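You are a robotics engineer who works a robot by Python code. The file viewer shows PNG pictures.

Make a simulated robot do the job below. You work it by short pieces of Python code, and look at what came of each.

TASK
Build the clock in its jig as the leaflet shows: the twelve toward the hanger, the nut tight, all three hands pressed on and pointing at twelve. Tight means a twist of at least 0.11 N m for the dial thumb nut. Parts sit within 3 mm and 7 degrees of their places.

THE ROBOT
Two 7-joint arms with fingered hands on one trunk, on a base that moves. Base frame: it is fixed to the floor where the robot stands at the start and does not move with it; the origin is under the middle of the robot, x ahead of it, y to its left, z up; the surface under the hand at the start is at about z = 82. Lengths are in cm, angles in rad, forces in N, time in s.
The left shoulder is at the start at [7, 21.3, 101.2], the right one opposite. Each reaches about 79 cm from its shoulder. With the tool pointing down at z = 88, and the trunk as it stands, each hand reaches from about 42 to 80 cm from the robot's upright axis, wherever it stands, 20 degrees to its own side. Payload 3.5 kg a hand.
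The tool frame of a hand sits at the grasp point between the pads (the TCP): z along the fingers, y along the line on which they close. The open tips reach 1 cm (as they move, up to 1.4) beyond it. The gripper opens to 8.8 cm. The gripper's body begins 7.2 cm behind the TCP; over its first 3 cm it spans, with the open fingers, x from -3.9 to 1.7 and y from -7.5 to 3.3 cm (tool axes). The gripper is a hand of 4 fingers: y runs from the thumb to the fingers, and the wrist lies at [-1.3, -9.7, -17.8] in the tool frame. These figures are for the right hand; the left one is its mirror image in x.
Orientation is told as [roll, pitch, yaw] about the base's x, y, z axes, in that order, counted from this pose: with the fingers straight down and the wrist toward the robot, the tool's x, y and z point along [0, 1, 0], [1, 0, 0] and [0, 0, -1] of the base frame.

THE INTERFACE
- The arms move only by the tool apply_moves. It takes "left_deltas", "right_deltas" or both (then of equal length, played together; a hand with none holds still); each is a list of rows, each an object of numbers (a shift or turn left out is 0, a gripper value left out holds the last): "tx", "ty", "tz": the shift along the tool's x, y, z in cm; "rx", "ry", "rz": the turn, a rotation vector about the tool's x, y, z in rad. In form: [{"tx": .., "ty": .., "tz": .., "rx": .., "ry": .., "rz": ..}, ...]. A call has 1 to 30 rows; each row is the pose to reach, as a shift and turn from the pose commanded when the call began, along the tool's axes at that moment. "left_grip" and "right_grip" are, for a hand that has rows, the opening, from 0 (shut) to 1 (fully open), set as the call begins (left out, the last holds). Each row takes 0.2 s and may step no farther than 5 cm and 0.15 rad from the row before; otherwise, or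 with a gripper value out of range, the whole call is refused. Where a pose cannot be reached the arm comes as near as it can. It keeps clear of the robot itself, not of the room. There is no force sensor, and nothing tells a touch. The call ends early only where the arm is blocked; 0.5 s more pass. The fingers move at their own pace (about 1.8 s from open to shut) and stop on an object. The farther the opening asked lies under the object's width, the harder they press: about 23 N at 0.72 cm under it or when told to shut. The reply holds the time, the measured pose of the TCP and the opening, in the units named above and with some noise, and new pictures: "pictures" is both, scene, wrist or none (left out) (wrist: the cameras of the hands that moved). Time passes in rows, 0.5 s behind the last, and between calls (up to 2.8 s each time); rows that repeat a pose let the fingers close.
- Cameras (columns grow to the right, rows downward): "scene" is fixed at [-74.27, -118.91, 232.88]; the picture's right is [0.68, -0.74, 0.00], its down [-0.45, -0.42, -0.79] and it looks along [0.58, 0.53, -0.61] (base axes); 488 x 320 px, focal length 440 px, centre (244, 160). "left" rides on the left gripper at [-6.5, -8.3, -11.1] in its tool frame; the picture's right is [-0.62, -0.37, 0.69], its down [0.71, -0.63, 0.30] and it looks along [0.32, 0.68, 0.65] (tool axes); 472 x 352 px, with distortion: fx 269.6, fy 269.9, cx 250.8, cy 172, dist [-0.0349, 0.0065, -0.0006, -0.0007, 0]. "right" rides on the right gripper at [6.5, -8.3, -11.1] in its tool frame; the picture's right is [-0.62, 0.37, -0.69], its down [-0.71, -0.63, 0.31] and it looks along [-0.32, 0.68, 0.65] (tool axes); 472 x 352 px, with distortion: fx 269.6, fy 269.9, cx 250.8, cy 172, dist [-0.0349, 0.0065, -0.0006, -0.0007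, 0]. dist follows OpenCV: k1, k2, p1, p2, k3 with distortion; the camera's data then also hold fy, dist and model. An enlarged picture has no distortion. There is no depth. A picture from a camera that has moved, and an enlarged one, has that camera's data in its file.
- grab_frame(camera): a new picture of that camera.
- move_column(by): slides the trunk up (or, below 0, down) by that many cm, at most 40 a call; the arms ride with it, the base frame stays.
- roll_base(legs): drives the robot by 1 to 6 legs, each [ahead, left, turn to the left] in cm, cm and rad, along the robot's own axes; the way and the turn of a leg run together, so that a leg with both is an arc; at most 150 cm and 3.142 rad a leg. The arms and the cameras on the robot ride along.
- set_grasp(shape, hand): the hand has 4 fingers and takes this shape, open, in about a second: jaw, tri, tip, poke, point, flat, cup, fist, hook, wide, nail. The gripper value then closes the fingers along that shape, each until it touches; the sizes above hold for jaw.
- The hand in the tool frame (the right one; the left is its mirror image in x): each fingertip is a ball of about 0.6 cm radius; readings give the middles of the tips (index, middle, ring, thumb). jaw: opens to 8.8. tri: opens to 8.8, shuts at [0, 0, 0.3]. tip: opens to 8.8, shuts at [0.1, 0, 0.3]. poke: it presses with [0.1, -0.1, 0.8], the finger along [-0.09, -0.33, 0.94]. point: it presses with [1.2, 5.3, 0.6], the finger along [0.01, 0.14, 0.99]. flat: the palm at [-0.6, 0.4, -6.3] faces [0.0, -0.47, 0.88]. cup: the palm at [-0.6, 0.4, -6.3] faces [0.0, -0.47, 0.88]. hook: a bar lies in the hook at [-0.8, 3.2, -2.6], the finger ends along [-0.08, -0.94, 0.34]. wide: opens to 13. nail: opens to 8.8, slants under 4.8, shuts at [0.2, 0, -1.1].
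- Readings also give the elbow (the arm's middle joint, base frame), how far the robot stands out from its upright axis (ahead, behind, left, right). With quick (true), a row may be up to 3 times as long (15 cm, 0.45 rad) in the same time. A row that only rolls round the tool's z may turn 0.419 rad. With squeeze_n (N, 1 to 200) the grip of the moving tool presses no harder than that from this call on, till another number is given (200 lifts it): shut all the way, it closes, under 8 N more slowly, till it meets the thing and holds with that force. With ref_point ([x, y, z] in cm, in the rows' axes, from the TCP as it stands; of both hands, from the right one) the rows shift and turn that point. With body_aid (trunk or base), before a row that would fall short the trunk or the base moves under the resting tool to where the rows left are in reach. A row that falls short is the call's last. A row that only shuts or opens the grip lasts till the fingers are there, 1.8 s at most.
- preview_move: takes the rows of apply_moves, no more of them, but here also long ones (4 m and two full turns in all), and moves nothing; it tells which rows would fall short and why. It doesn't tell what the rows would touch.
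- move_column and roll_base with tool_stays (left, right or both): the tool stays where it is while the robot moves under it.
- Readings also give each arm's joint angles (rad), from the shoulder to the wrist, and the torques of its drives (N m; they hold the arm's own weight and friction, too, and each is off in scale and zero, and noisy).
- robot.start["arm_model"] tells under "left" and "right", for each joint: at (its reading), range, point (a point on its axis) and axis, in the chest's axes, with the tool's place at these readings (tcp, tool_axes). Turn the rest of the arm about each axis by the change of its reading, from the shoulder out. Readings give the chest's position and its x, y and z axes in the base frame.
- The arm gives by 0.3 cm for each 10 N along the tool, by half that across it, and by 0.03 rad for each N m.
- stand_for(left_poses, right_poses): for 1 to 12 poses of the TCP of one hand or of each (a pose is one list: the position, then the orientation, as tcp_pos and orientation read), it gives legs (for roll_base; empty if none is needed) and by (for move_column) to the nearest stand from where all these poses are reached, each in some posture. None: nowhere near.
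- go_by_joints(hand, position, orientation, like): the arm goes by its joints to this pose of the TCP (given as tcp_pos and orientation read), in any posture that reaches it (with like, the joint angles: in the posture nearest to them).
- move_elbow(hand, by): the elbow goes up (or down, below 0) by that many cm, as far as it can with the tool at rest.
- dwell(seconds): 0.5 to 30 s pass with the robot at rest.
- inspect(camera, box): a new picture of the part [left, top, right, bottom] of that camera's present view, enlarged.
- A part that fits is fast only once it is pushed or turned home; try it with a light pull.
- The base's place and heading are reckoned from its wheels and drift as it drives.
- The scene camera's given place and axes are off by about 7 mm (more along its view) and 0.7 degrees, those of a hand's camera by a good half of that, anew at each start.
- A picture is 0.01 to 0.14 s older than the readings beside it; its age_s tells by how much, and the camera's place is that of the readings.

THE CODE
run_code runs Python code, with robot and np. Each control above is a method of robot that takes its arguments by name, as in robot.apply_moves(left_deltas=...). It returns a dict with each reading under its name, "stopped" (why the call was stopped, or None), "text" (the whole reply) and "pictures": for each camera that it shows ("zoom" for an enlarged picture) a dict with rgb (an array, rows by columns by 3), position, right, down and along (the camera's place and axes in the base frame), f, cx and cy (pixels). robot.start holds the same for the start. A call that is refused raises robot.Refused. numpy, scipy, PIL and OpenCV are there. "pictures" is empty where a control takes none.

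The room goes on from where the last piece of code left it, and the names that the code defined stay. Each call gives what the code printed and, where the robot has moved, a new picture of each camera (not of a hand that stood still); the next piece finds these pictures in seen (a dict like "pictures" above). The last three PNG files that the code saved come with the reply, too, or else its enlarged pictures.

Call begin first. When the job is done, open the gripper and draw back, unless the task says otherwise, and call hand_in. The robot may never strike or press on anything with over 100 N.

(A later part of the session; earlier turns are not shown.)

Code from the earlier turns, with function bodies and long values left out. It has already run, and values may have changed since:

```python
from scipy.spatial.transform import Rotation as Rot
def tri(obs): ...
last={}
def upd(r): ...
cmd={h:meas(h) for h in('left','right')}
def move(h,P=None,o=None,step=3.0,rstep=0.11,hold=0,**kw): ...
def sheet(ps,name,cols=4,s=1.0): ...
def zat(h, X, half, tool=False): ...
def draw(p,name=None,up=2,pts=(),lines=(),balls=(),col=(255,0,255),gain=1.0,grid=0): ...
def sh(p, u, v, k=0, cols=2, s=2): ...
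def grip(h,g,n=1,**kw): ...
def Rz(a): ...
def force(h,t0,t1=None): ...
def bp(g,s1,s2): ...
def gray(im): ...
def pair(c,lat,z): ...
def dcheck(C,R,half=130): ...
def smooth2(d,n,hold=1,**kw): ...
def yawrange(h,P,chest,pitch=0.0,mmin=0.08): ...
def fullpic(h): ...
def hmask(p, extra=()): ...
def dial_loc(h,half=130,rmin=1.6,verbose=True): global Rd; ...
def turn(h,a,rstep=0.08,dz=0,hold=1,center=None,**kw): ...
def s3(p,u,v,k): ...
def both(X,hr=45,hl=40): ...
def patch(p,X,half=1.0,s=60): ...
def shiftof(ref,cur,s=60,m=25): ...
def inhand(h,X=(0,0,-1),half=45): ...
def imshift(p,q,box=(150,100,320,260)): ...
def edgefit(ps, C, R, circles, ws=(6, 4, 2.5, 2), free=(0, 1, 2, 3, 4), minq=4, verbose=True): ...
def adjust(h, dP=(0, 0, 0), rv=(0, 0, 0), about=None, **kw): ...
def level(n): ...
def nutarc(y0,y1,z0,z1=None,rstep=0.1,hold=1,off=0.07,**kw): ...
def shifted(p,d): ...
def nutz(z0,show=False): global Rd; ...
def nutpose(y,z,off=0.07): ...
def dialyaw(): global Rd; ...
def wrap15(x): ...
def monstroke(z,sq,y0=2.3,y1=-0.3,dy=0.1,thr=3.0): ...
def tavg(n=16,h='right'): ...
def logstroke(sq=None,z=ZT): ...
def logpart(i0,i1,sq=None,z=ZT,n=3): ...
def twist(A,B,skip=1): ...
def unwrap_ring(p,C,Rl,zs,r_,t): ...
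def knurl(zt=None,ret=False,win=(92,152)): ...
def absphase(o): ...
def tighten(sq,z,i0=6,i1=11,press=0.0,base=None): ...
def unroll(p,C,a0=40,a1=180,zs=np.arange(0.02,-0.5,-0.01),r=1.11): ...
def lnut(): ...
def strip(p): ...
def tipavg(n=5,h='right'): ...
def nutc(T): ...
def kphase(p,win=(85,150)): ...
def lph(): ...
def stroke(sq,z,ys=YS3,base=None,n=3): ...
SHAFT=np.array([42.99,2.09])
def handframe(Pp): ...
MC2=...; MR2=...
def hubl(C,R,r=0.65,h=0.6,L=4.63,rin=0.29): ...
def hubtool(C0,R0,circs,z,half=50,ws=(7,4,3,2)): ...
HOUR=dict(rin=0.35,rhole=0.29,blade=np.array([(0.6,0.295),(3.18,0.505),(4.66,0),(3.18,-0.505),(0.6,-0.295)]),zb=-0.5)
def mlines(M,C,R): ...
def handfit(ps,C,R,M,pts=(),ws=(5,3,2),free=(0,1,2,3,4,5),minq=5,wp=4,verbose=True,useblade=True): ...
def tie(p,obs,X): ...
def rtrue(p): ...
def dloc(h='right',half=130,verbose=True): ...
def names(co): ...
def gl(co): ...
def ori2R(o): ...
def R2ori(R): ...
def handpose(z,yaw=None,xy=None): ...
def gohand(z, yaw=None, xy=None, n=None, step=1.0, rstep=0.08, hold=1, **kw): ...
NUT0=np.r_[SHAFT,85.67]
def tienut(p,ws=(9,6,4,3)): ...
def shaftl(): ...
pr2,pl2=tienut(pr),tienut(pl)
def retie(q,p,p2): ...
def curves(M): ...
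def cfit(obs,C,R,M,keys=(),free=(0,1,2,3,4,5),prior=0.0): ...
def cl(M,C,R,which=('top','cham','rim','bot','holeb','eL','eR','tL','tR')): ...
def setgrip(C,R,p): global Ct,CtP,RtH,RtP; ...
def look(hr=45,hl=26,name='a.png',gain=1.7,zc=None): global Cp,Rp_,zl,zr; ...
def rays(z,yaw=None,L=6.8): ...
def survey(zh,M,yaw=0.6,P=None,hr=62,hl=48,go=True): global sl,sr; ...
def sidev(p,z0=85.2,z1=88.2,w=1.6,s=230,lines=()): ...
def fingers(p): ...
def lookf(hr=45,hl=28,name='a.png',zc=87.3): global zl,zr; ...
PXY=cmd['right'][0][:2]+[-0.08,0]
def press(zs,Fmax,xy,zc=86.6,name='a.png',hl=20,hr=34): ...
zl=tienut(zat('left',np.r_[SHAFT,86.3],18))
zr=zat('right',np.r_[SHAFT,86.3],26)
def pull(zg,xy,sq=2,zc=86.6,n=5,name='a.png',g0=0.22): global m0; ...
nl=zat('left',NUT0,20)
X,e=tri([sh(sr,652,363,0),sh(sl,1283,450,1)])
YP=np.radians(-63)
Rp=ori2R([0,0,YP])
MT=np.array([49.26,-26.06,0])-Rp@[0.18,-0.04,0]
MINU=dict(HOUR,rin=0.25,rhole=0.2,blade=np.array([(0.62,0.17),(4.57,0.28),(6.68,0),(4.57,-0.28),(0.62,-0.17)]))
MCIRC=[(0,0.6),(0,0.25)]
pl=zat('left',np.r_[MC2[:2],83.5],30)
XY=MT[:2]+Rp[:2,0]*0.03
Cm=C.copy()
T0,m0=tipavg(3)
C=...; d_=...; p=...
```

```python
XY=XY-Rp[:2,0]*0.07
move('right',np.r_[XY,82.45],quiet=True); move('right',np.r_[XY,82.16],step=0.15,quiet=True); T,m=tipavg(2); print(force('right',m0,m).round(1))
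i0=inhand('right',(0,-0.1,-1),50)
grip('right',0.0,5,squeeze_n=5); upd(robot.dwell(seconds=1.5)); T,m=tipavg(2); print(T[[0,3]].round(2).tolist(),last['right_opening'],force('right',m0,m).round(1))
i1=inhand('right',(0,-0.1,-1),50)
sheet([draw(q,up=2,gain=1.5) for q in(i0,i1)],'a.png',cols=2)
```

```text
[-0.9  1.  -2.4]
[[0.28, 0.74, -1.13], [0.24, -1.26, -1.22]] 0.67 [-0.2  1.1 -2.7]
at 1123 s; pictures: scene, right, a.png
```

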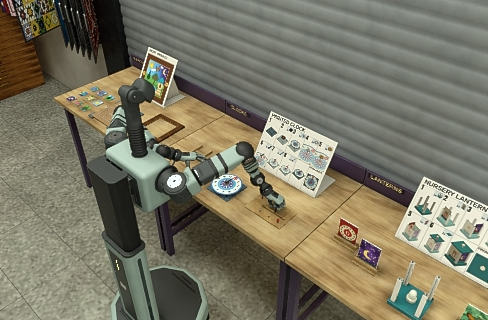

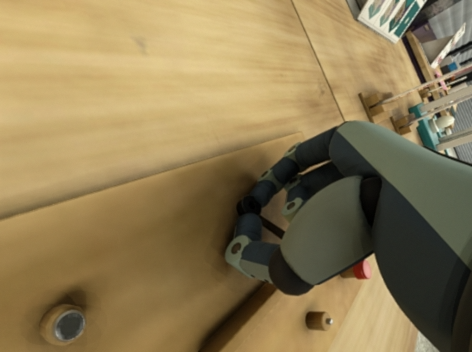

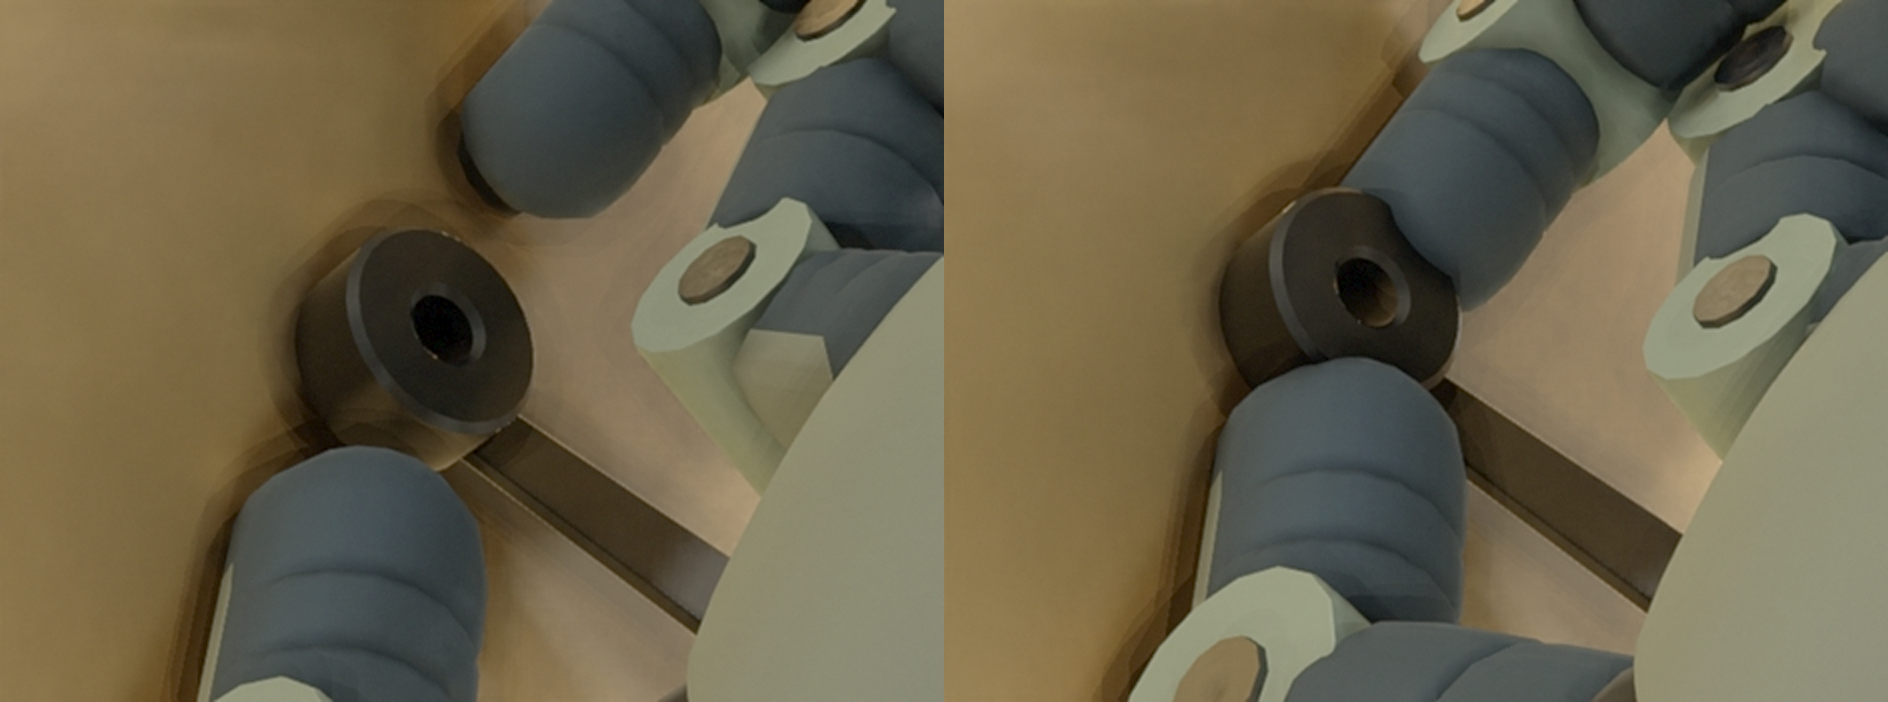

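```python
grip('right',0.26,4); move('right',np.r_[XY,82.45],quiet=True); upd(robot.dwell(seconds=1))
i0=inhand('right',(0,-0.1,-1),50); p=zat('right',Cm,50); print(p['tool'][0],last['right_fingertips'])
sheet([draw(q,up=2,gain=1.6) for q in(i0,p)],'a.png',cols=2)
```

```text
[ 48.91  -26.363  82.216] [[0.22, 1.8, -1.03], [-0.75, -0.26, -3.95], [-2.04, -0.61, -4.65], [0.08, -1.77, -1.07]]
at 1127 s; pictures: scene, right, a.png
```

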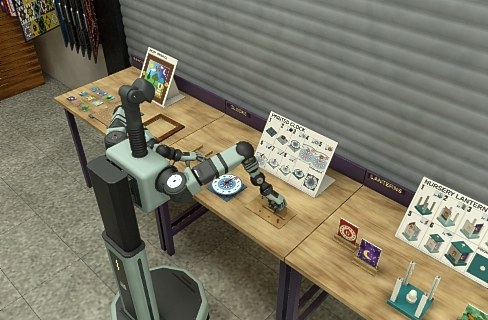

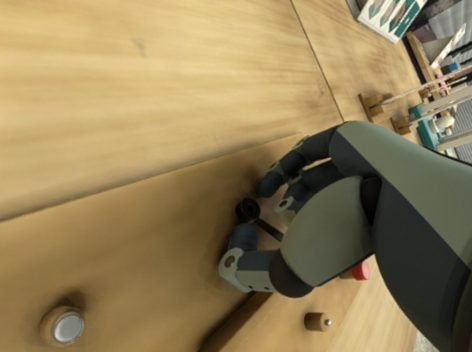

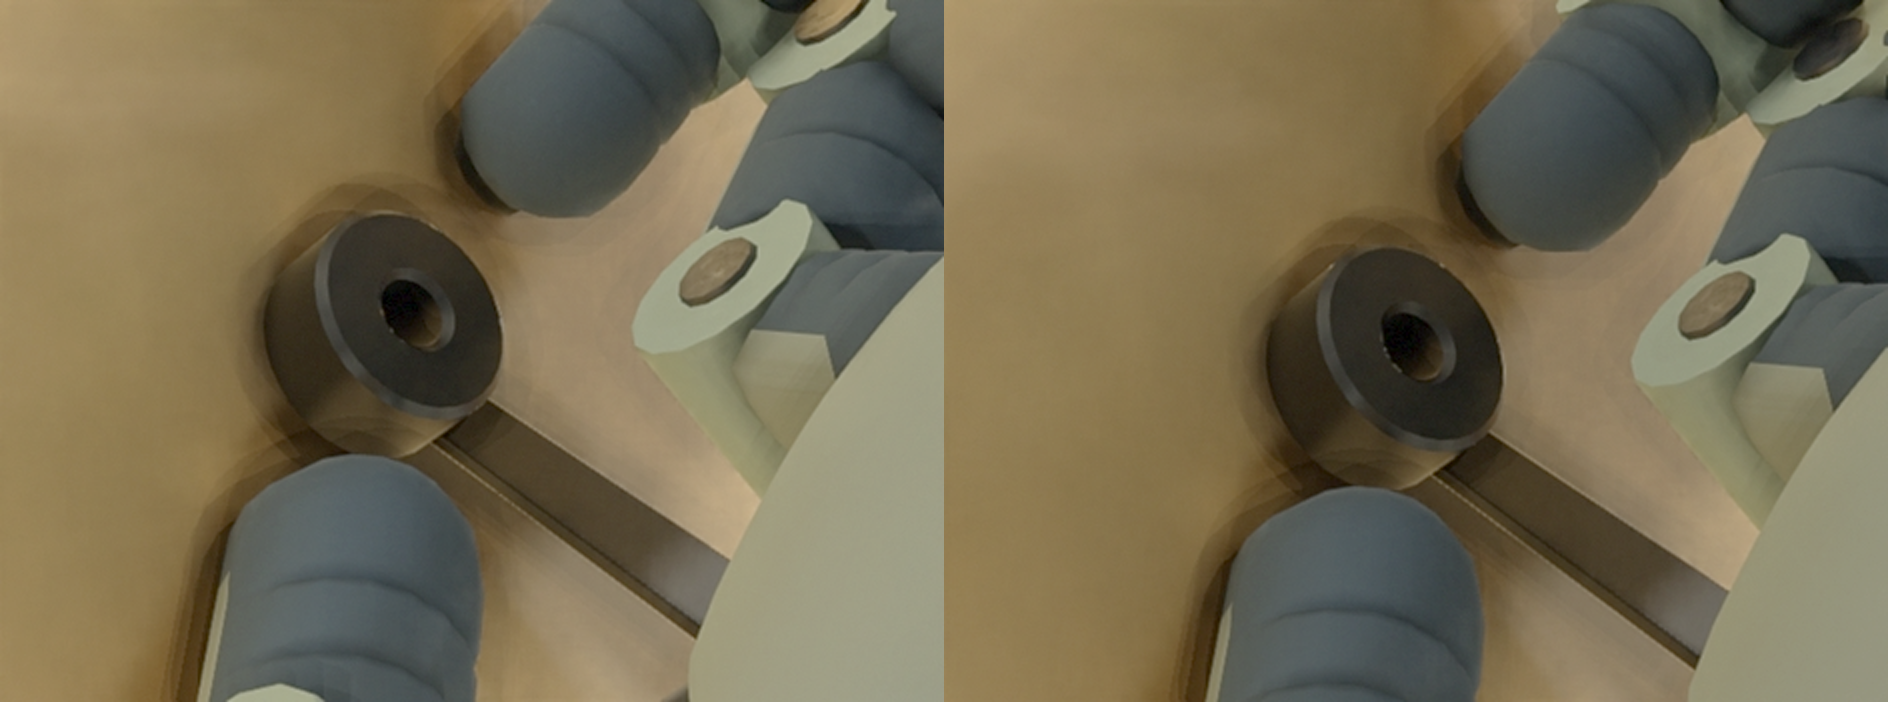

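```python
XY=XY+Rp[:2,0]*0.33+Rp[:2,1]*(-0.1)
move('right',np.r_[XY,82.55],hold=1,quiet=True); T0,m0=tipavg(2); move('right',np.r_[XY,82.16],step=0.15,quiet=True); T,m=tipavg(2); print(force('right',m0,m).round(1))
i0=inhand('right',(0,-0.1,-1),50)
sheet([draw(q,up=2,gain=1.5) for q in(i0,)],'a.png',cols=1)
```

```text
[-0.3  2.  -2.7]
at 1130 s; pictures: scene, right, a.png
```

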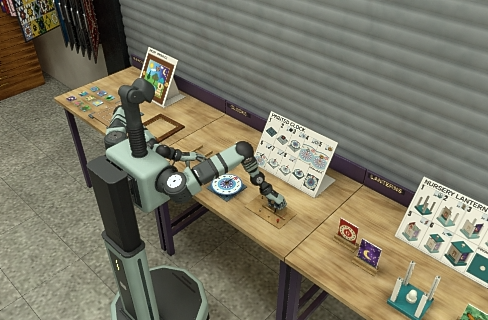

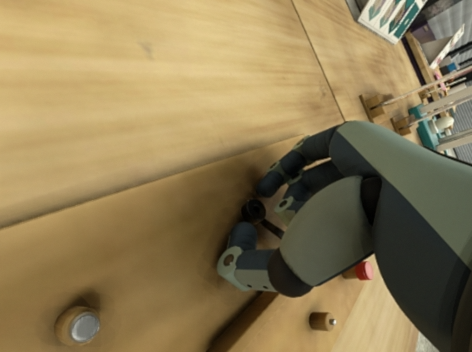

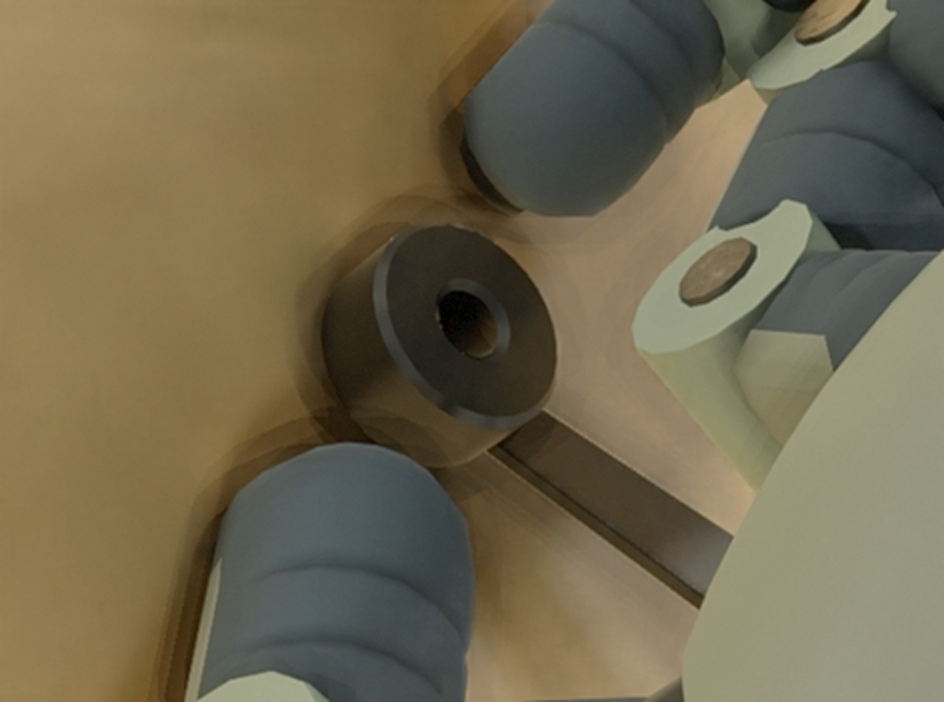

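```python
grip('right',0.0,5,squeeze_n=5); upd(robot.dwell(seconds=1.5)); T,m=tipavg(2); print(T[[0,3]].round(2).tolist(),last['right_opening'],force('right',m0,m).round(1))
i1=inhand('right',(0,-0.1,-1),50); upd(robot.dwell(seconds=2)); i2=inhand('right',(0,-0.1,-1),50)
sheet([draw(q,up=2,gain=1.5) for q in(i1,i2)],'a.png',cols=2)
```

```text
[[0.23, 0.76, -1.17], [0.23, -1.25, -1.17]] 0.79 [-1.4  1.4 -2.4]
at 1136 s; pictures: scene, right, a.png
```

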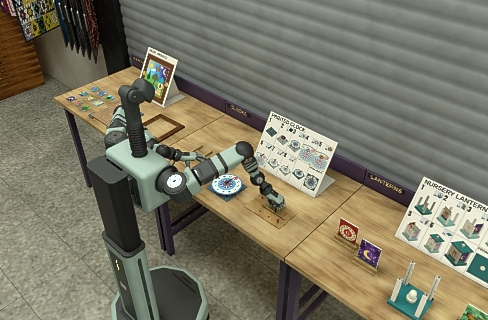

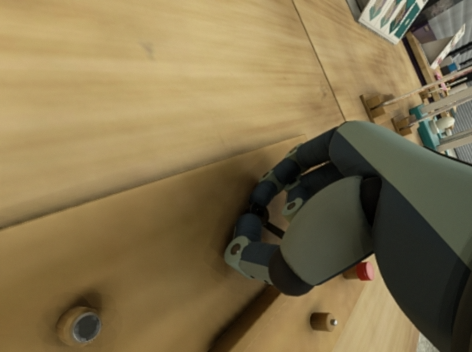

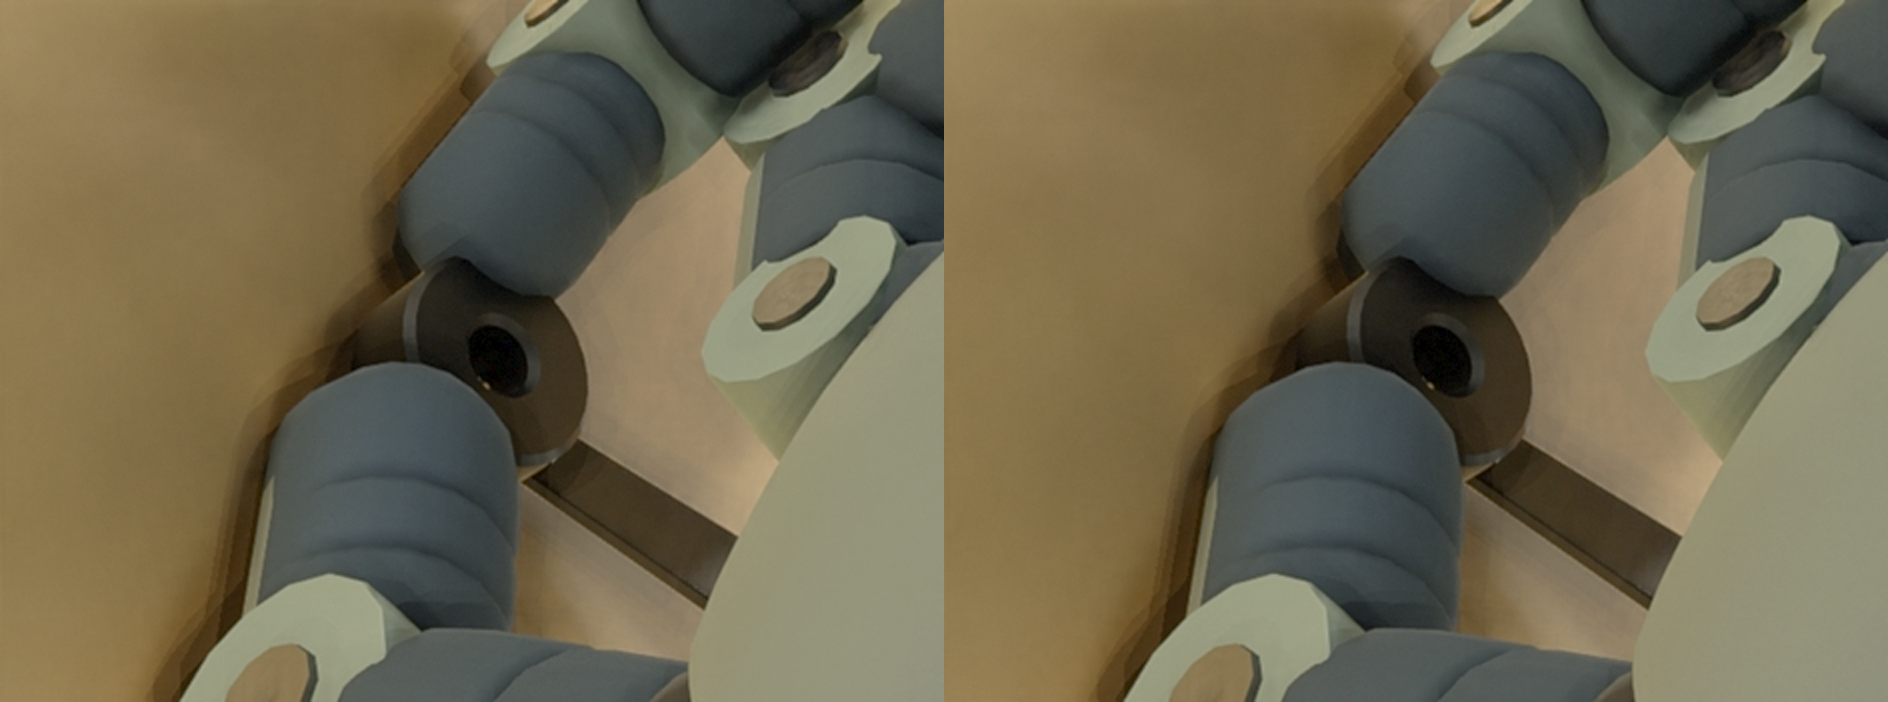

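```python
move('right',cmd['right'][0]+[0,0,1.0],step=0.3,hold=1); ims=[inhand('right',(0,-0.1,-1),50)]
for i in range(3):
    upd(robot.dwell(seconds=2.5)); ims.append(inhand('right',(0,-0.1,-1),50)); print([last['right_fingertips'][j] for j in(0,3)],last['right_opening'])
sheet([draw(q,up=2,gain=1.5) for q in ims],'a.png',cols=2)
```

```text
right at [49.17, -26.03, 83.01] [0.002, 0.002, -1.105] open 0.74 err [-0.091 -0.043 -0.15 ] [ 0.003 -0.001 -0.005]
[[0.36, 0.77, -0.98], [0.29, -1.29, -1.2]] 0.74
[[0.26, 0.87, -1.1], [0.19, -1.24, -1.13]] 0.78
[[0.26, 0.78, -1.01], [0.19, -1.24, -1.13]] 0.7
at 1145 s; pictures: scene, right, a.png
```

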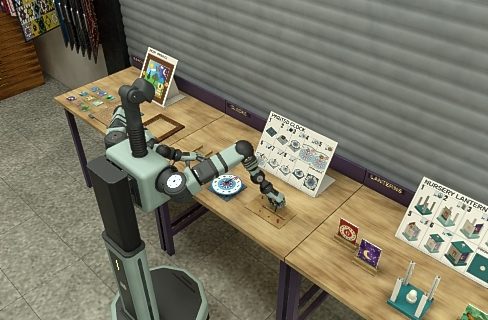

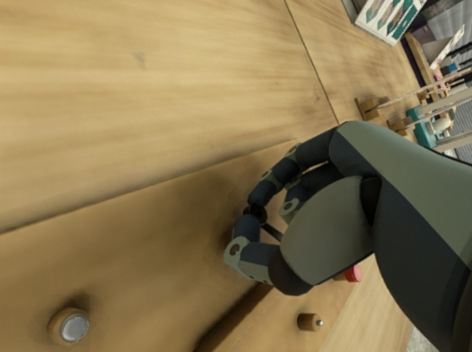

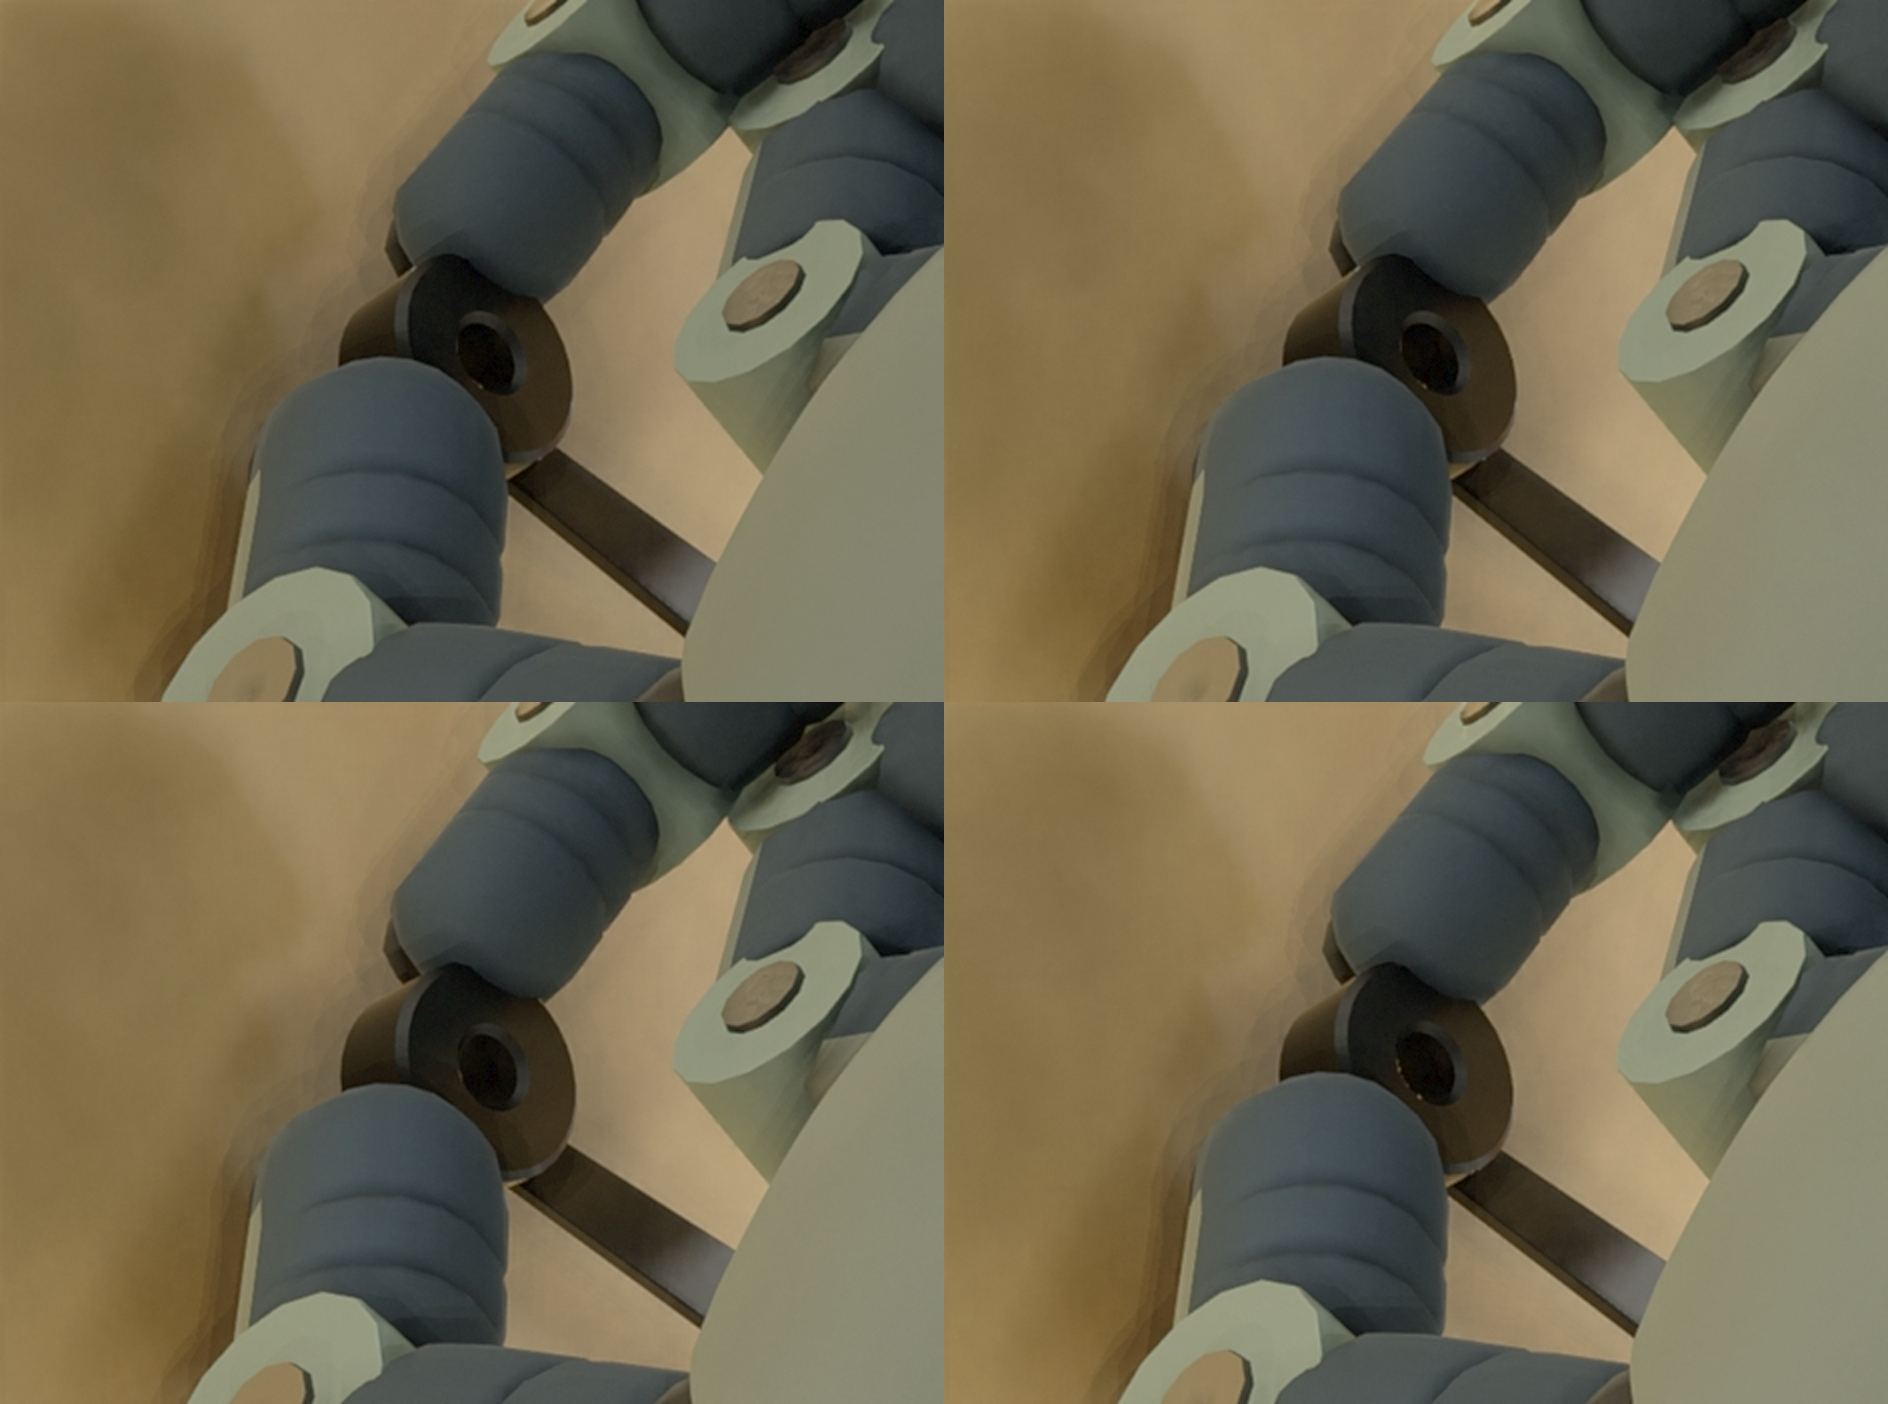

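```python
MOD=MINU; Ct=np.array([0.03,-0.15,-1.05]); RtH=Rp.T@MR2@Rot.from_rotvec([0,0.07,0]).as_matrix(); DY=np.radians(-2.3)
move('right',cmd['right'][0]*[1,1,0]+[0,0,88.0],step=0.8,quiet=True)
move('right',[45,-12,89],[0,0,-0.3],step=1.5,rstep=0.08,quiet=True)
gohand(90.5,xy=[43,0],step=1.5,quiet=True,hold=0); gohand(89.2,hold=2); upd(robot.dwell(seconds=0.5))
def shots(zc,hr=32,hl=16,wide=(55,40),gain=1.8):
    global zr,zl,pr2,pl2
    pr,pl=zat('right',np.r_[SHAFT,(zc+86)/2],wide[0]),zat('left',np.r_[SHAFT+[1.2,0],(zc+86)/2],wide[1]); P_,eu,q=dloc()
    pr2=shifted(pr,P_-pr['tool'][0]); pl2=tienut(pl)
    zr=retie(zat('right',np.r_[SHAFT+[0.5,0],zc-0.3],hr),pr,pr2); zl=retie(zat('left',np.r_[SHAFT,zc-0.5],hl),pl,pl2)
    sheet([draw(p,up=2,gain=gain) for p in(zr,zl)],'a.png',cols=2); sheet([draw(p,up=2,gain=1.5,lines=shaftl()) for p in(pr2,pl2)],'b.png',cols=2)
shots(89.2)
```

```text
right at [42.86, 2.41, 88.04] [0.158, -0.005, 1.526] open 0.69 err [-0.002  0.159 -0.119] [-0.001  0.001 -0.005]
true [42.844  2.384 88.071] true-read [0.004 0.012 0.021] true-cmd [-0.018  0.133 -0.088] dial rpy [-0.27  0.32 -2.66] corr 0.89
at 1156 s; pictures: scene, right, a.png, b.png
```

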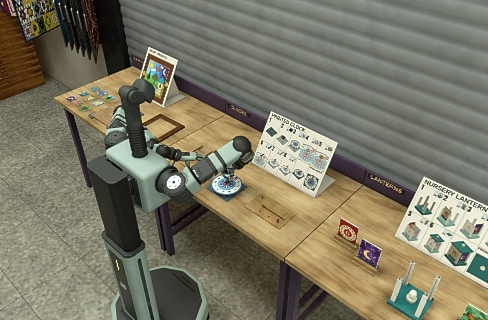

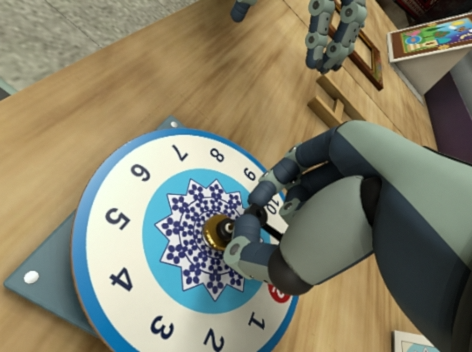

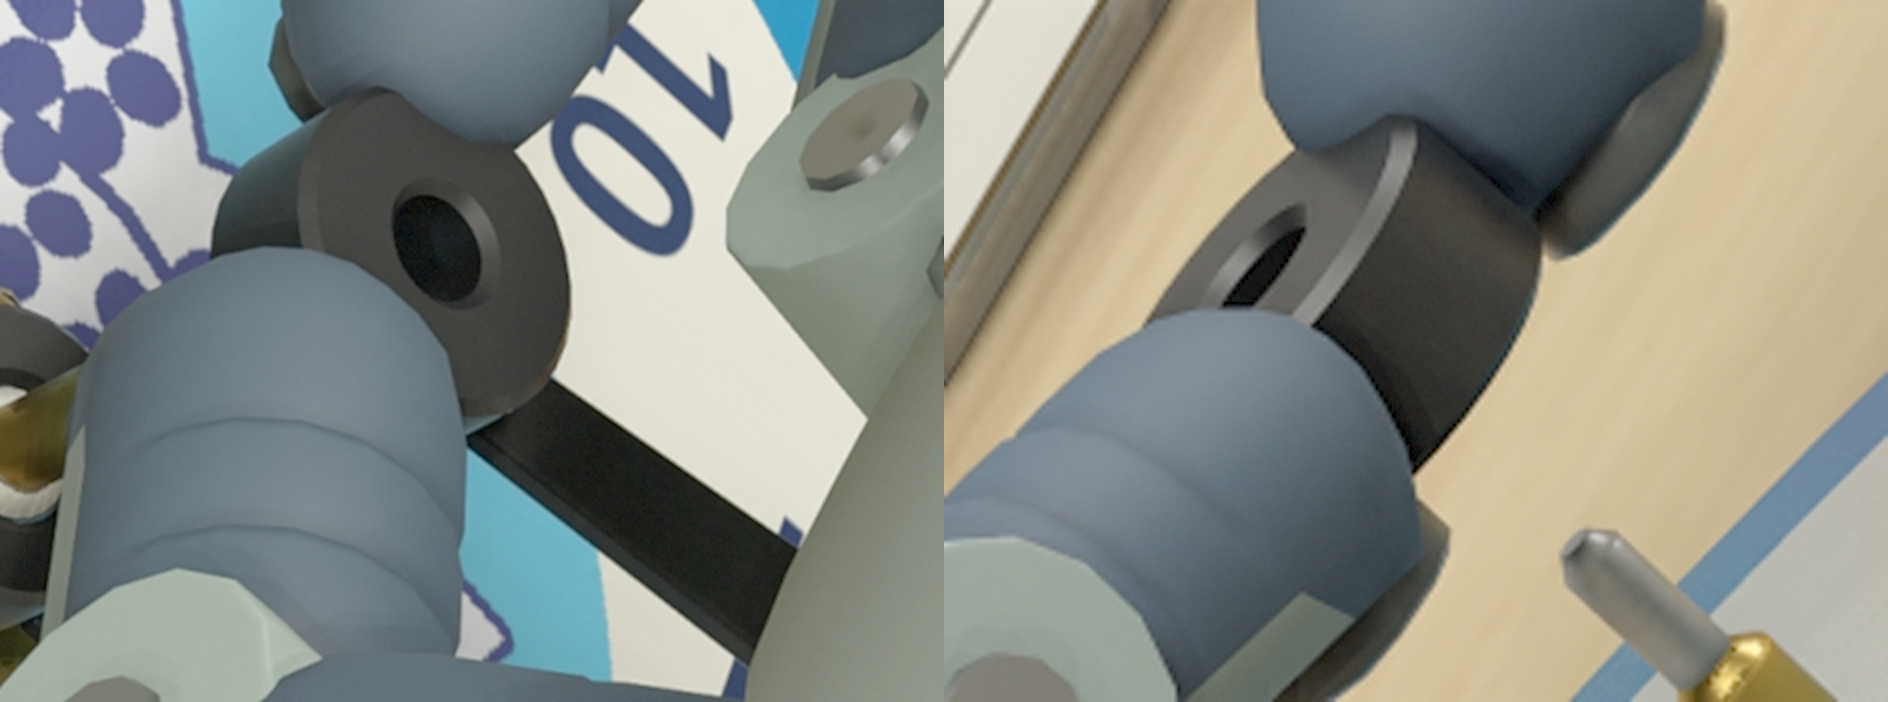

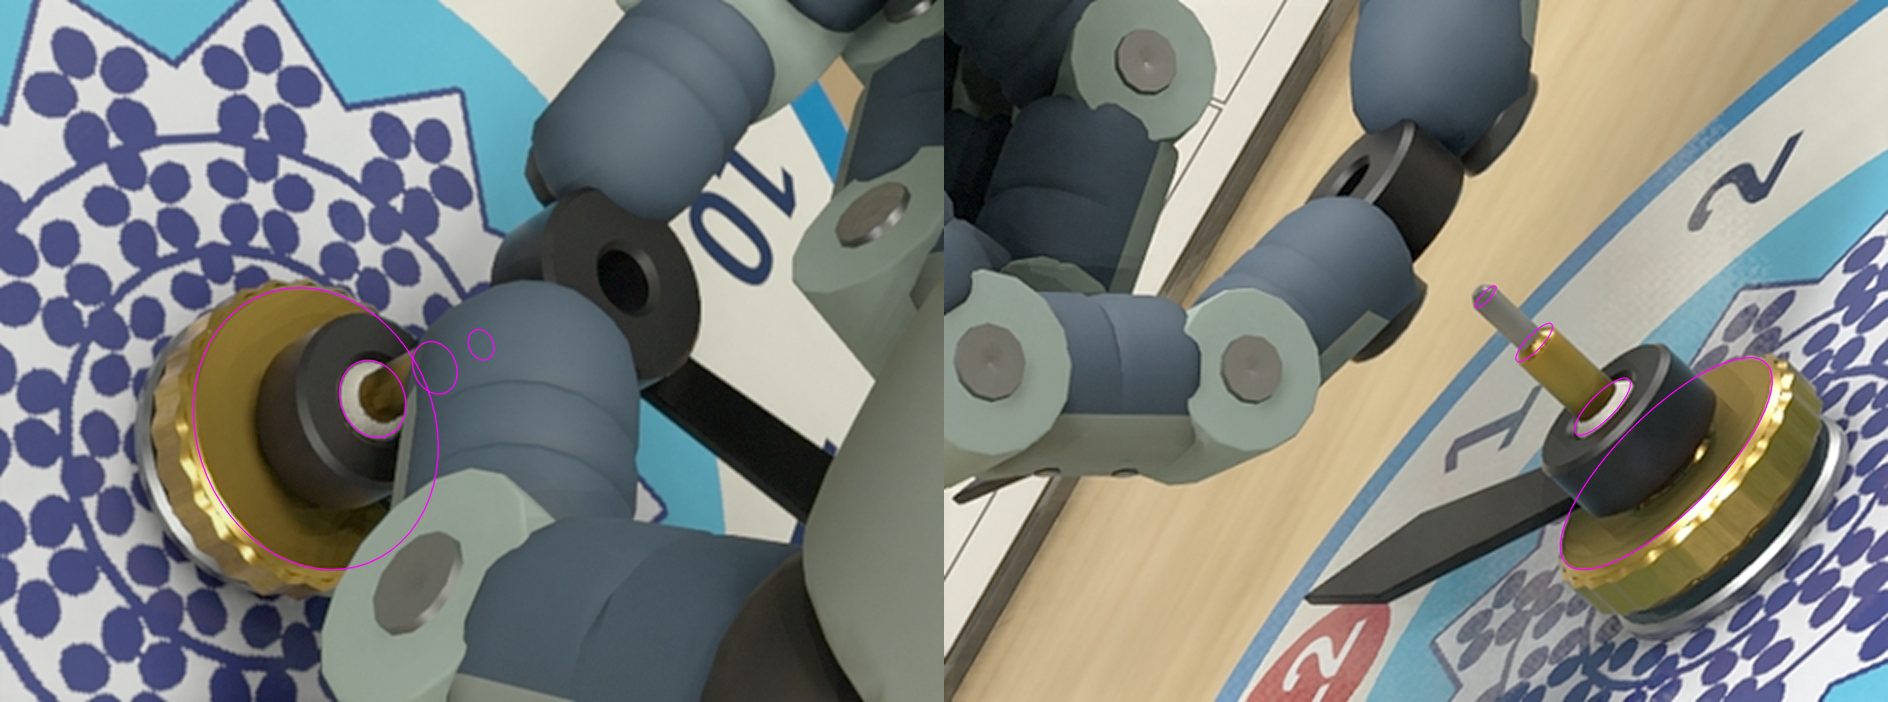

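```python
ob=[(zr,0,'top',[(316,195),(325,250),(340,120),(514,152),(568,290),(545,375),(480,402)]),(zr,0,'rim',[(298,190),(303,245),(470,418)]),(zr,0,'cham',[(432,179),(499,255),(462,309),(392,225),(475,200)]),(zr,0,'hole',[(425,195),(482,262)]),
    (zr,0,'bot',[(212,255),(235,178)]),(zr,0,'eL',[(555,379),(797,548)]),(zr,0,'eR',[(478,436),(750,642)]),
    (zl,1,'top',[(1393,130),(1360,215),(1295,315),(1296,153),(1215,235),(1155,320)]),(zl,1,'rim',[(1416,135),(1375,235),(1313,328)]),(zl,1,'cham',[(1305,205),(1300,255),(1230,260)]),(zl,1,'bot',[(1540,250),(1500,360),(1418,468)]),(pl2,1,'tip',[(955,495)])]
C,R,M2=cfit(ob,np.r_[SHAFT,89.2],Rz(DY),MINU,keys=('r','rhole','h','zb'))
sheet([draw(p,up=2,gain=1.8,lines=cl(M2,C,R)+shaftl()) for p in(zr,zl)],'a.png',cols=2)
```

```text
hub [43.094  2.168 89.208] normal [0.003 0.057 0.998] tilt 3.3 dir 0.6 rms 2.53 {'r': np.float64(0.654), 'rhole': np.float64(0.218), 'h': np.float64(0.66), 'zb': np.float64(-0.46)} sd [0.004 0.005 0.004 0.008 0.006 0.004 0.004 0.006 0.006 0.027]
at 1156 s; pictures: a.png
```

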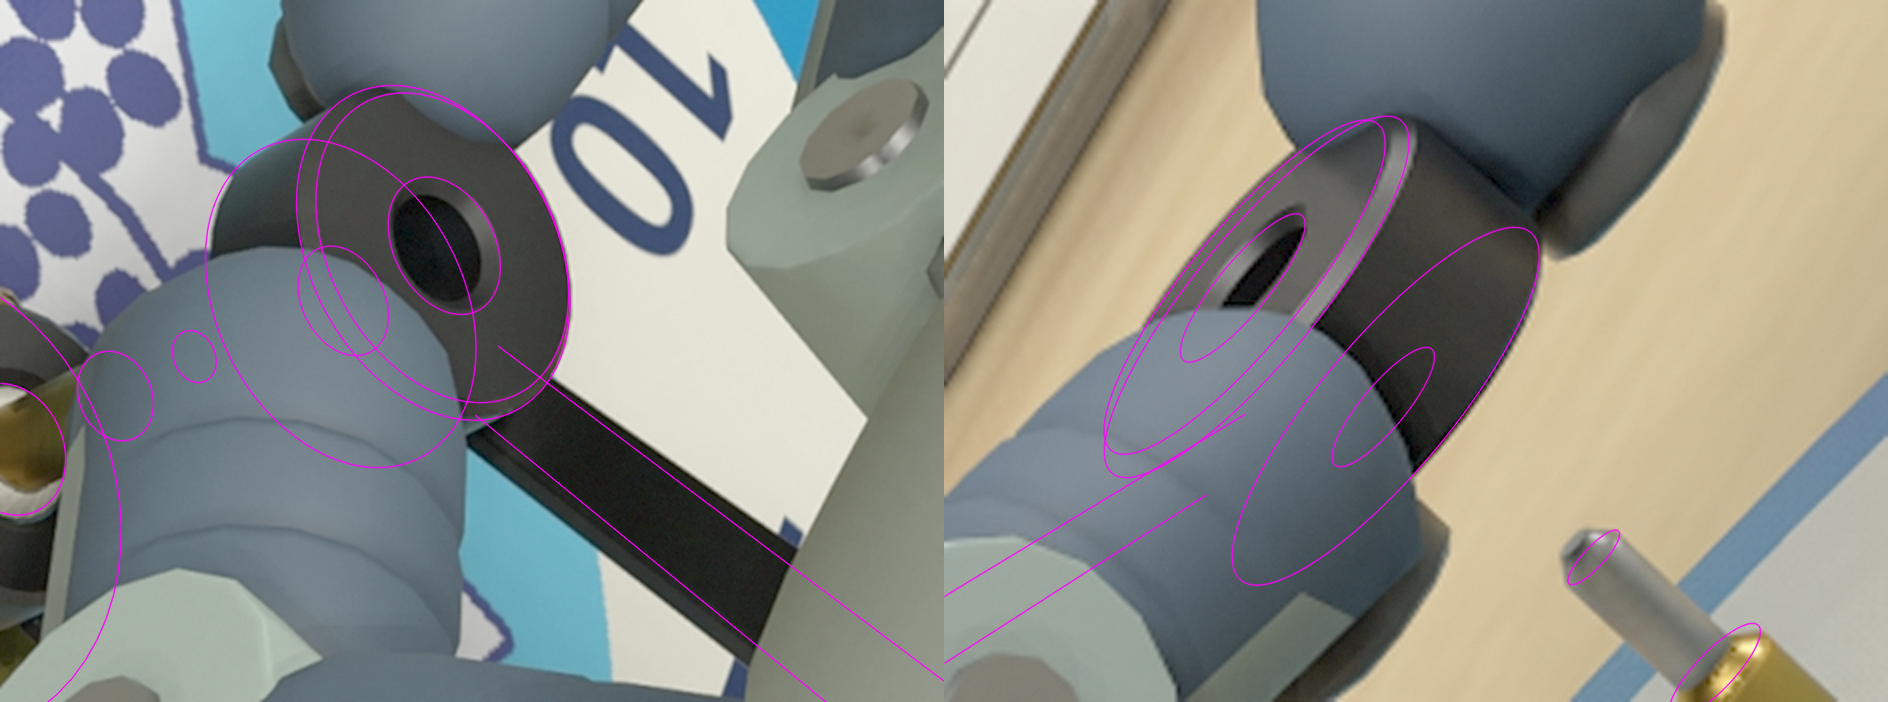

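```python
MINU.update(rhole=0.21,h=0.63,blade=np.array([(0.62,0.21),(4.57,0.32),(6.68,0),(4.57,-0.32),(0.62,-0.21)]))
setgrip(C,R,zr)
def look(hr=45,hl=26,name='a.png',gain=1.7,zc=None):
    global zr,zl,Cp,Rp_
    Pc,Rc=cmd['right']; Cc=Pc+Rc@Ct; X=np.r_[SHAFT,(Cc[2]+85.8)/2 if zc is None else zc]
    P_,eu,q=dloc(verbose=False); zr=zat('right',X,hr); zr=shifted(zr,P_-zr['tool'][0]); zl=tienut(zat('left',X,hl)); Pt,Rt=zr['tool']; Cp=Pt+Rt@CtP; Rp_=Rt@RtP; print('hub by right view',Cp,'cmd',Cc,[last['right_fingertips'][j] for j in(0,3)])
    sheet([draw(p,up=2,gain=gain,lines=cl(MOD,Cp,Rp_,('top','cham','bot','eL','eR'))+shaftl()) for p in(zr,zl)],name,cols=2)
XYH=SHAFT.copy(); gohand(88.6,xy=XYH,step=0.3,hold=2); upd(robot.dwell(seconds=0.5)); look(46,28)
```

```text
in tool [-0.08  -0.197 -1.165] in cmd [-0.069 -0.067 -1.074]
right at [42.9, 2.32, 87.46] [0.156, -0.061, 1.478] open 0.69 err [ 0.132  0.076 -0.097] [-0.001 -0.001 -0.002]
hub by right view [43.012  2.074 88.644] cmd [42.99  2.09 88.6 ] [[0.26, 0.78, -1.01], [0.19, -1.24, -1.13]]
at 1157 s; pictures: scene, right, a.png
```

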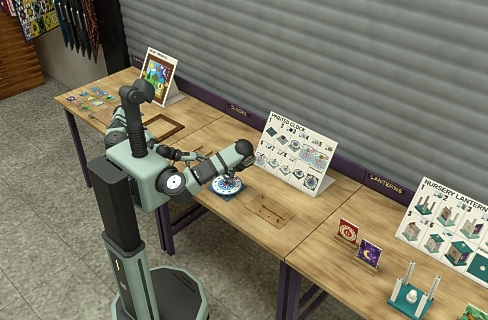

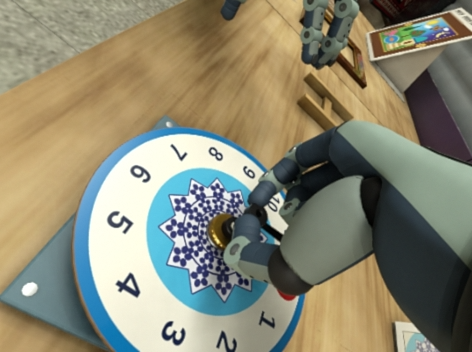

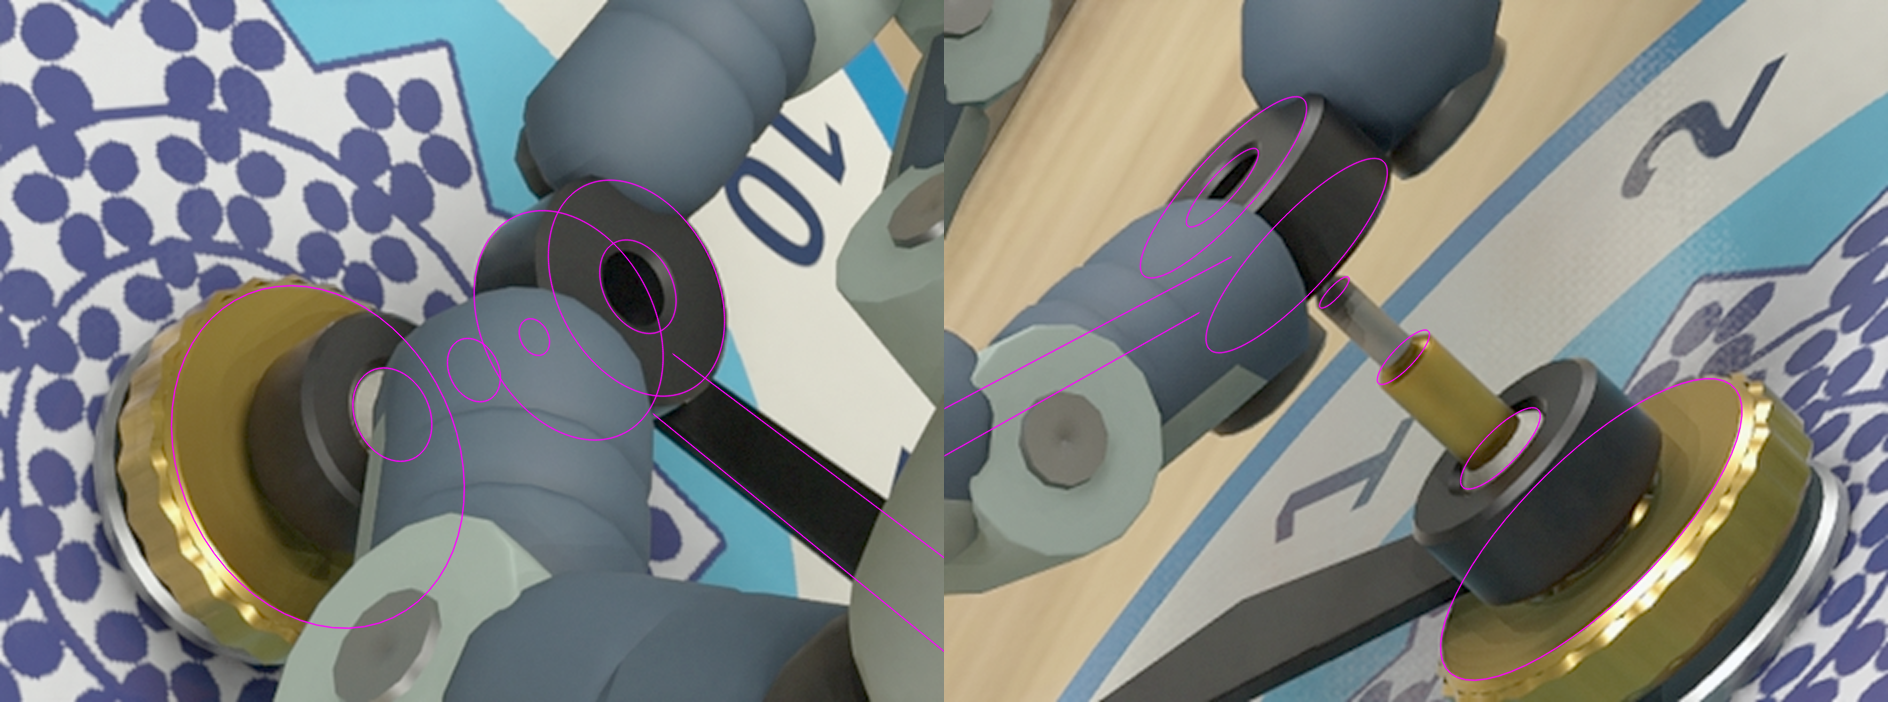

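```python
XYH=XYH+[-0.02,0.0]; T0,m0=tipavg(2)
gohand(88.0,xy=XYH,step=0.15,hold=0,quiet=True); T,m=tipavg(2); print(force('right',m0,m).round(1)); look(42,24)
```

```text
[-0.  -0.4  0.5]
hub by right view [42.944  2.088 87.949] cmd [42.97  2.09 88.  ] [[0.26, 0.78, -1.01], [0.19, -1.24, -1.13]]
at 1160 s; pictures: scene, right, a.png
```

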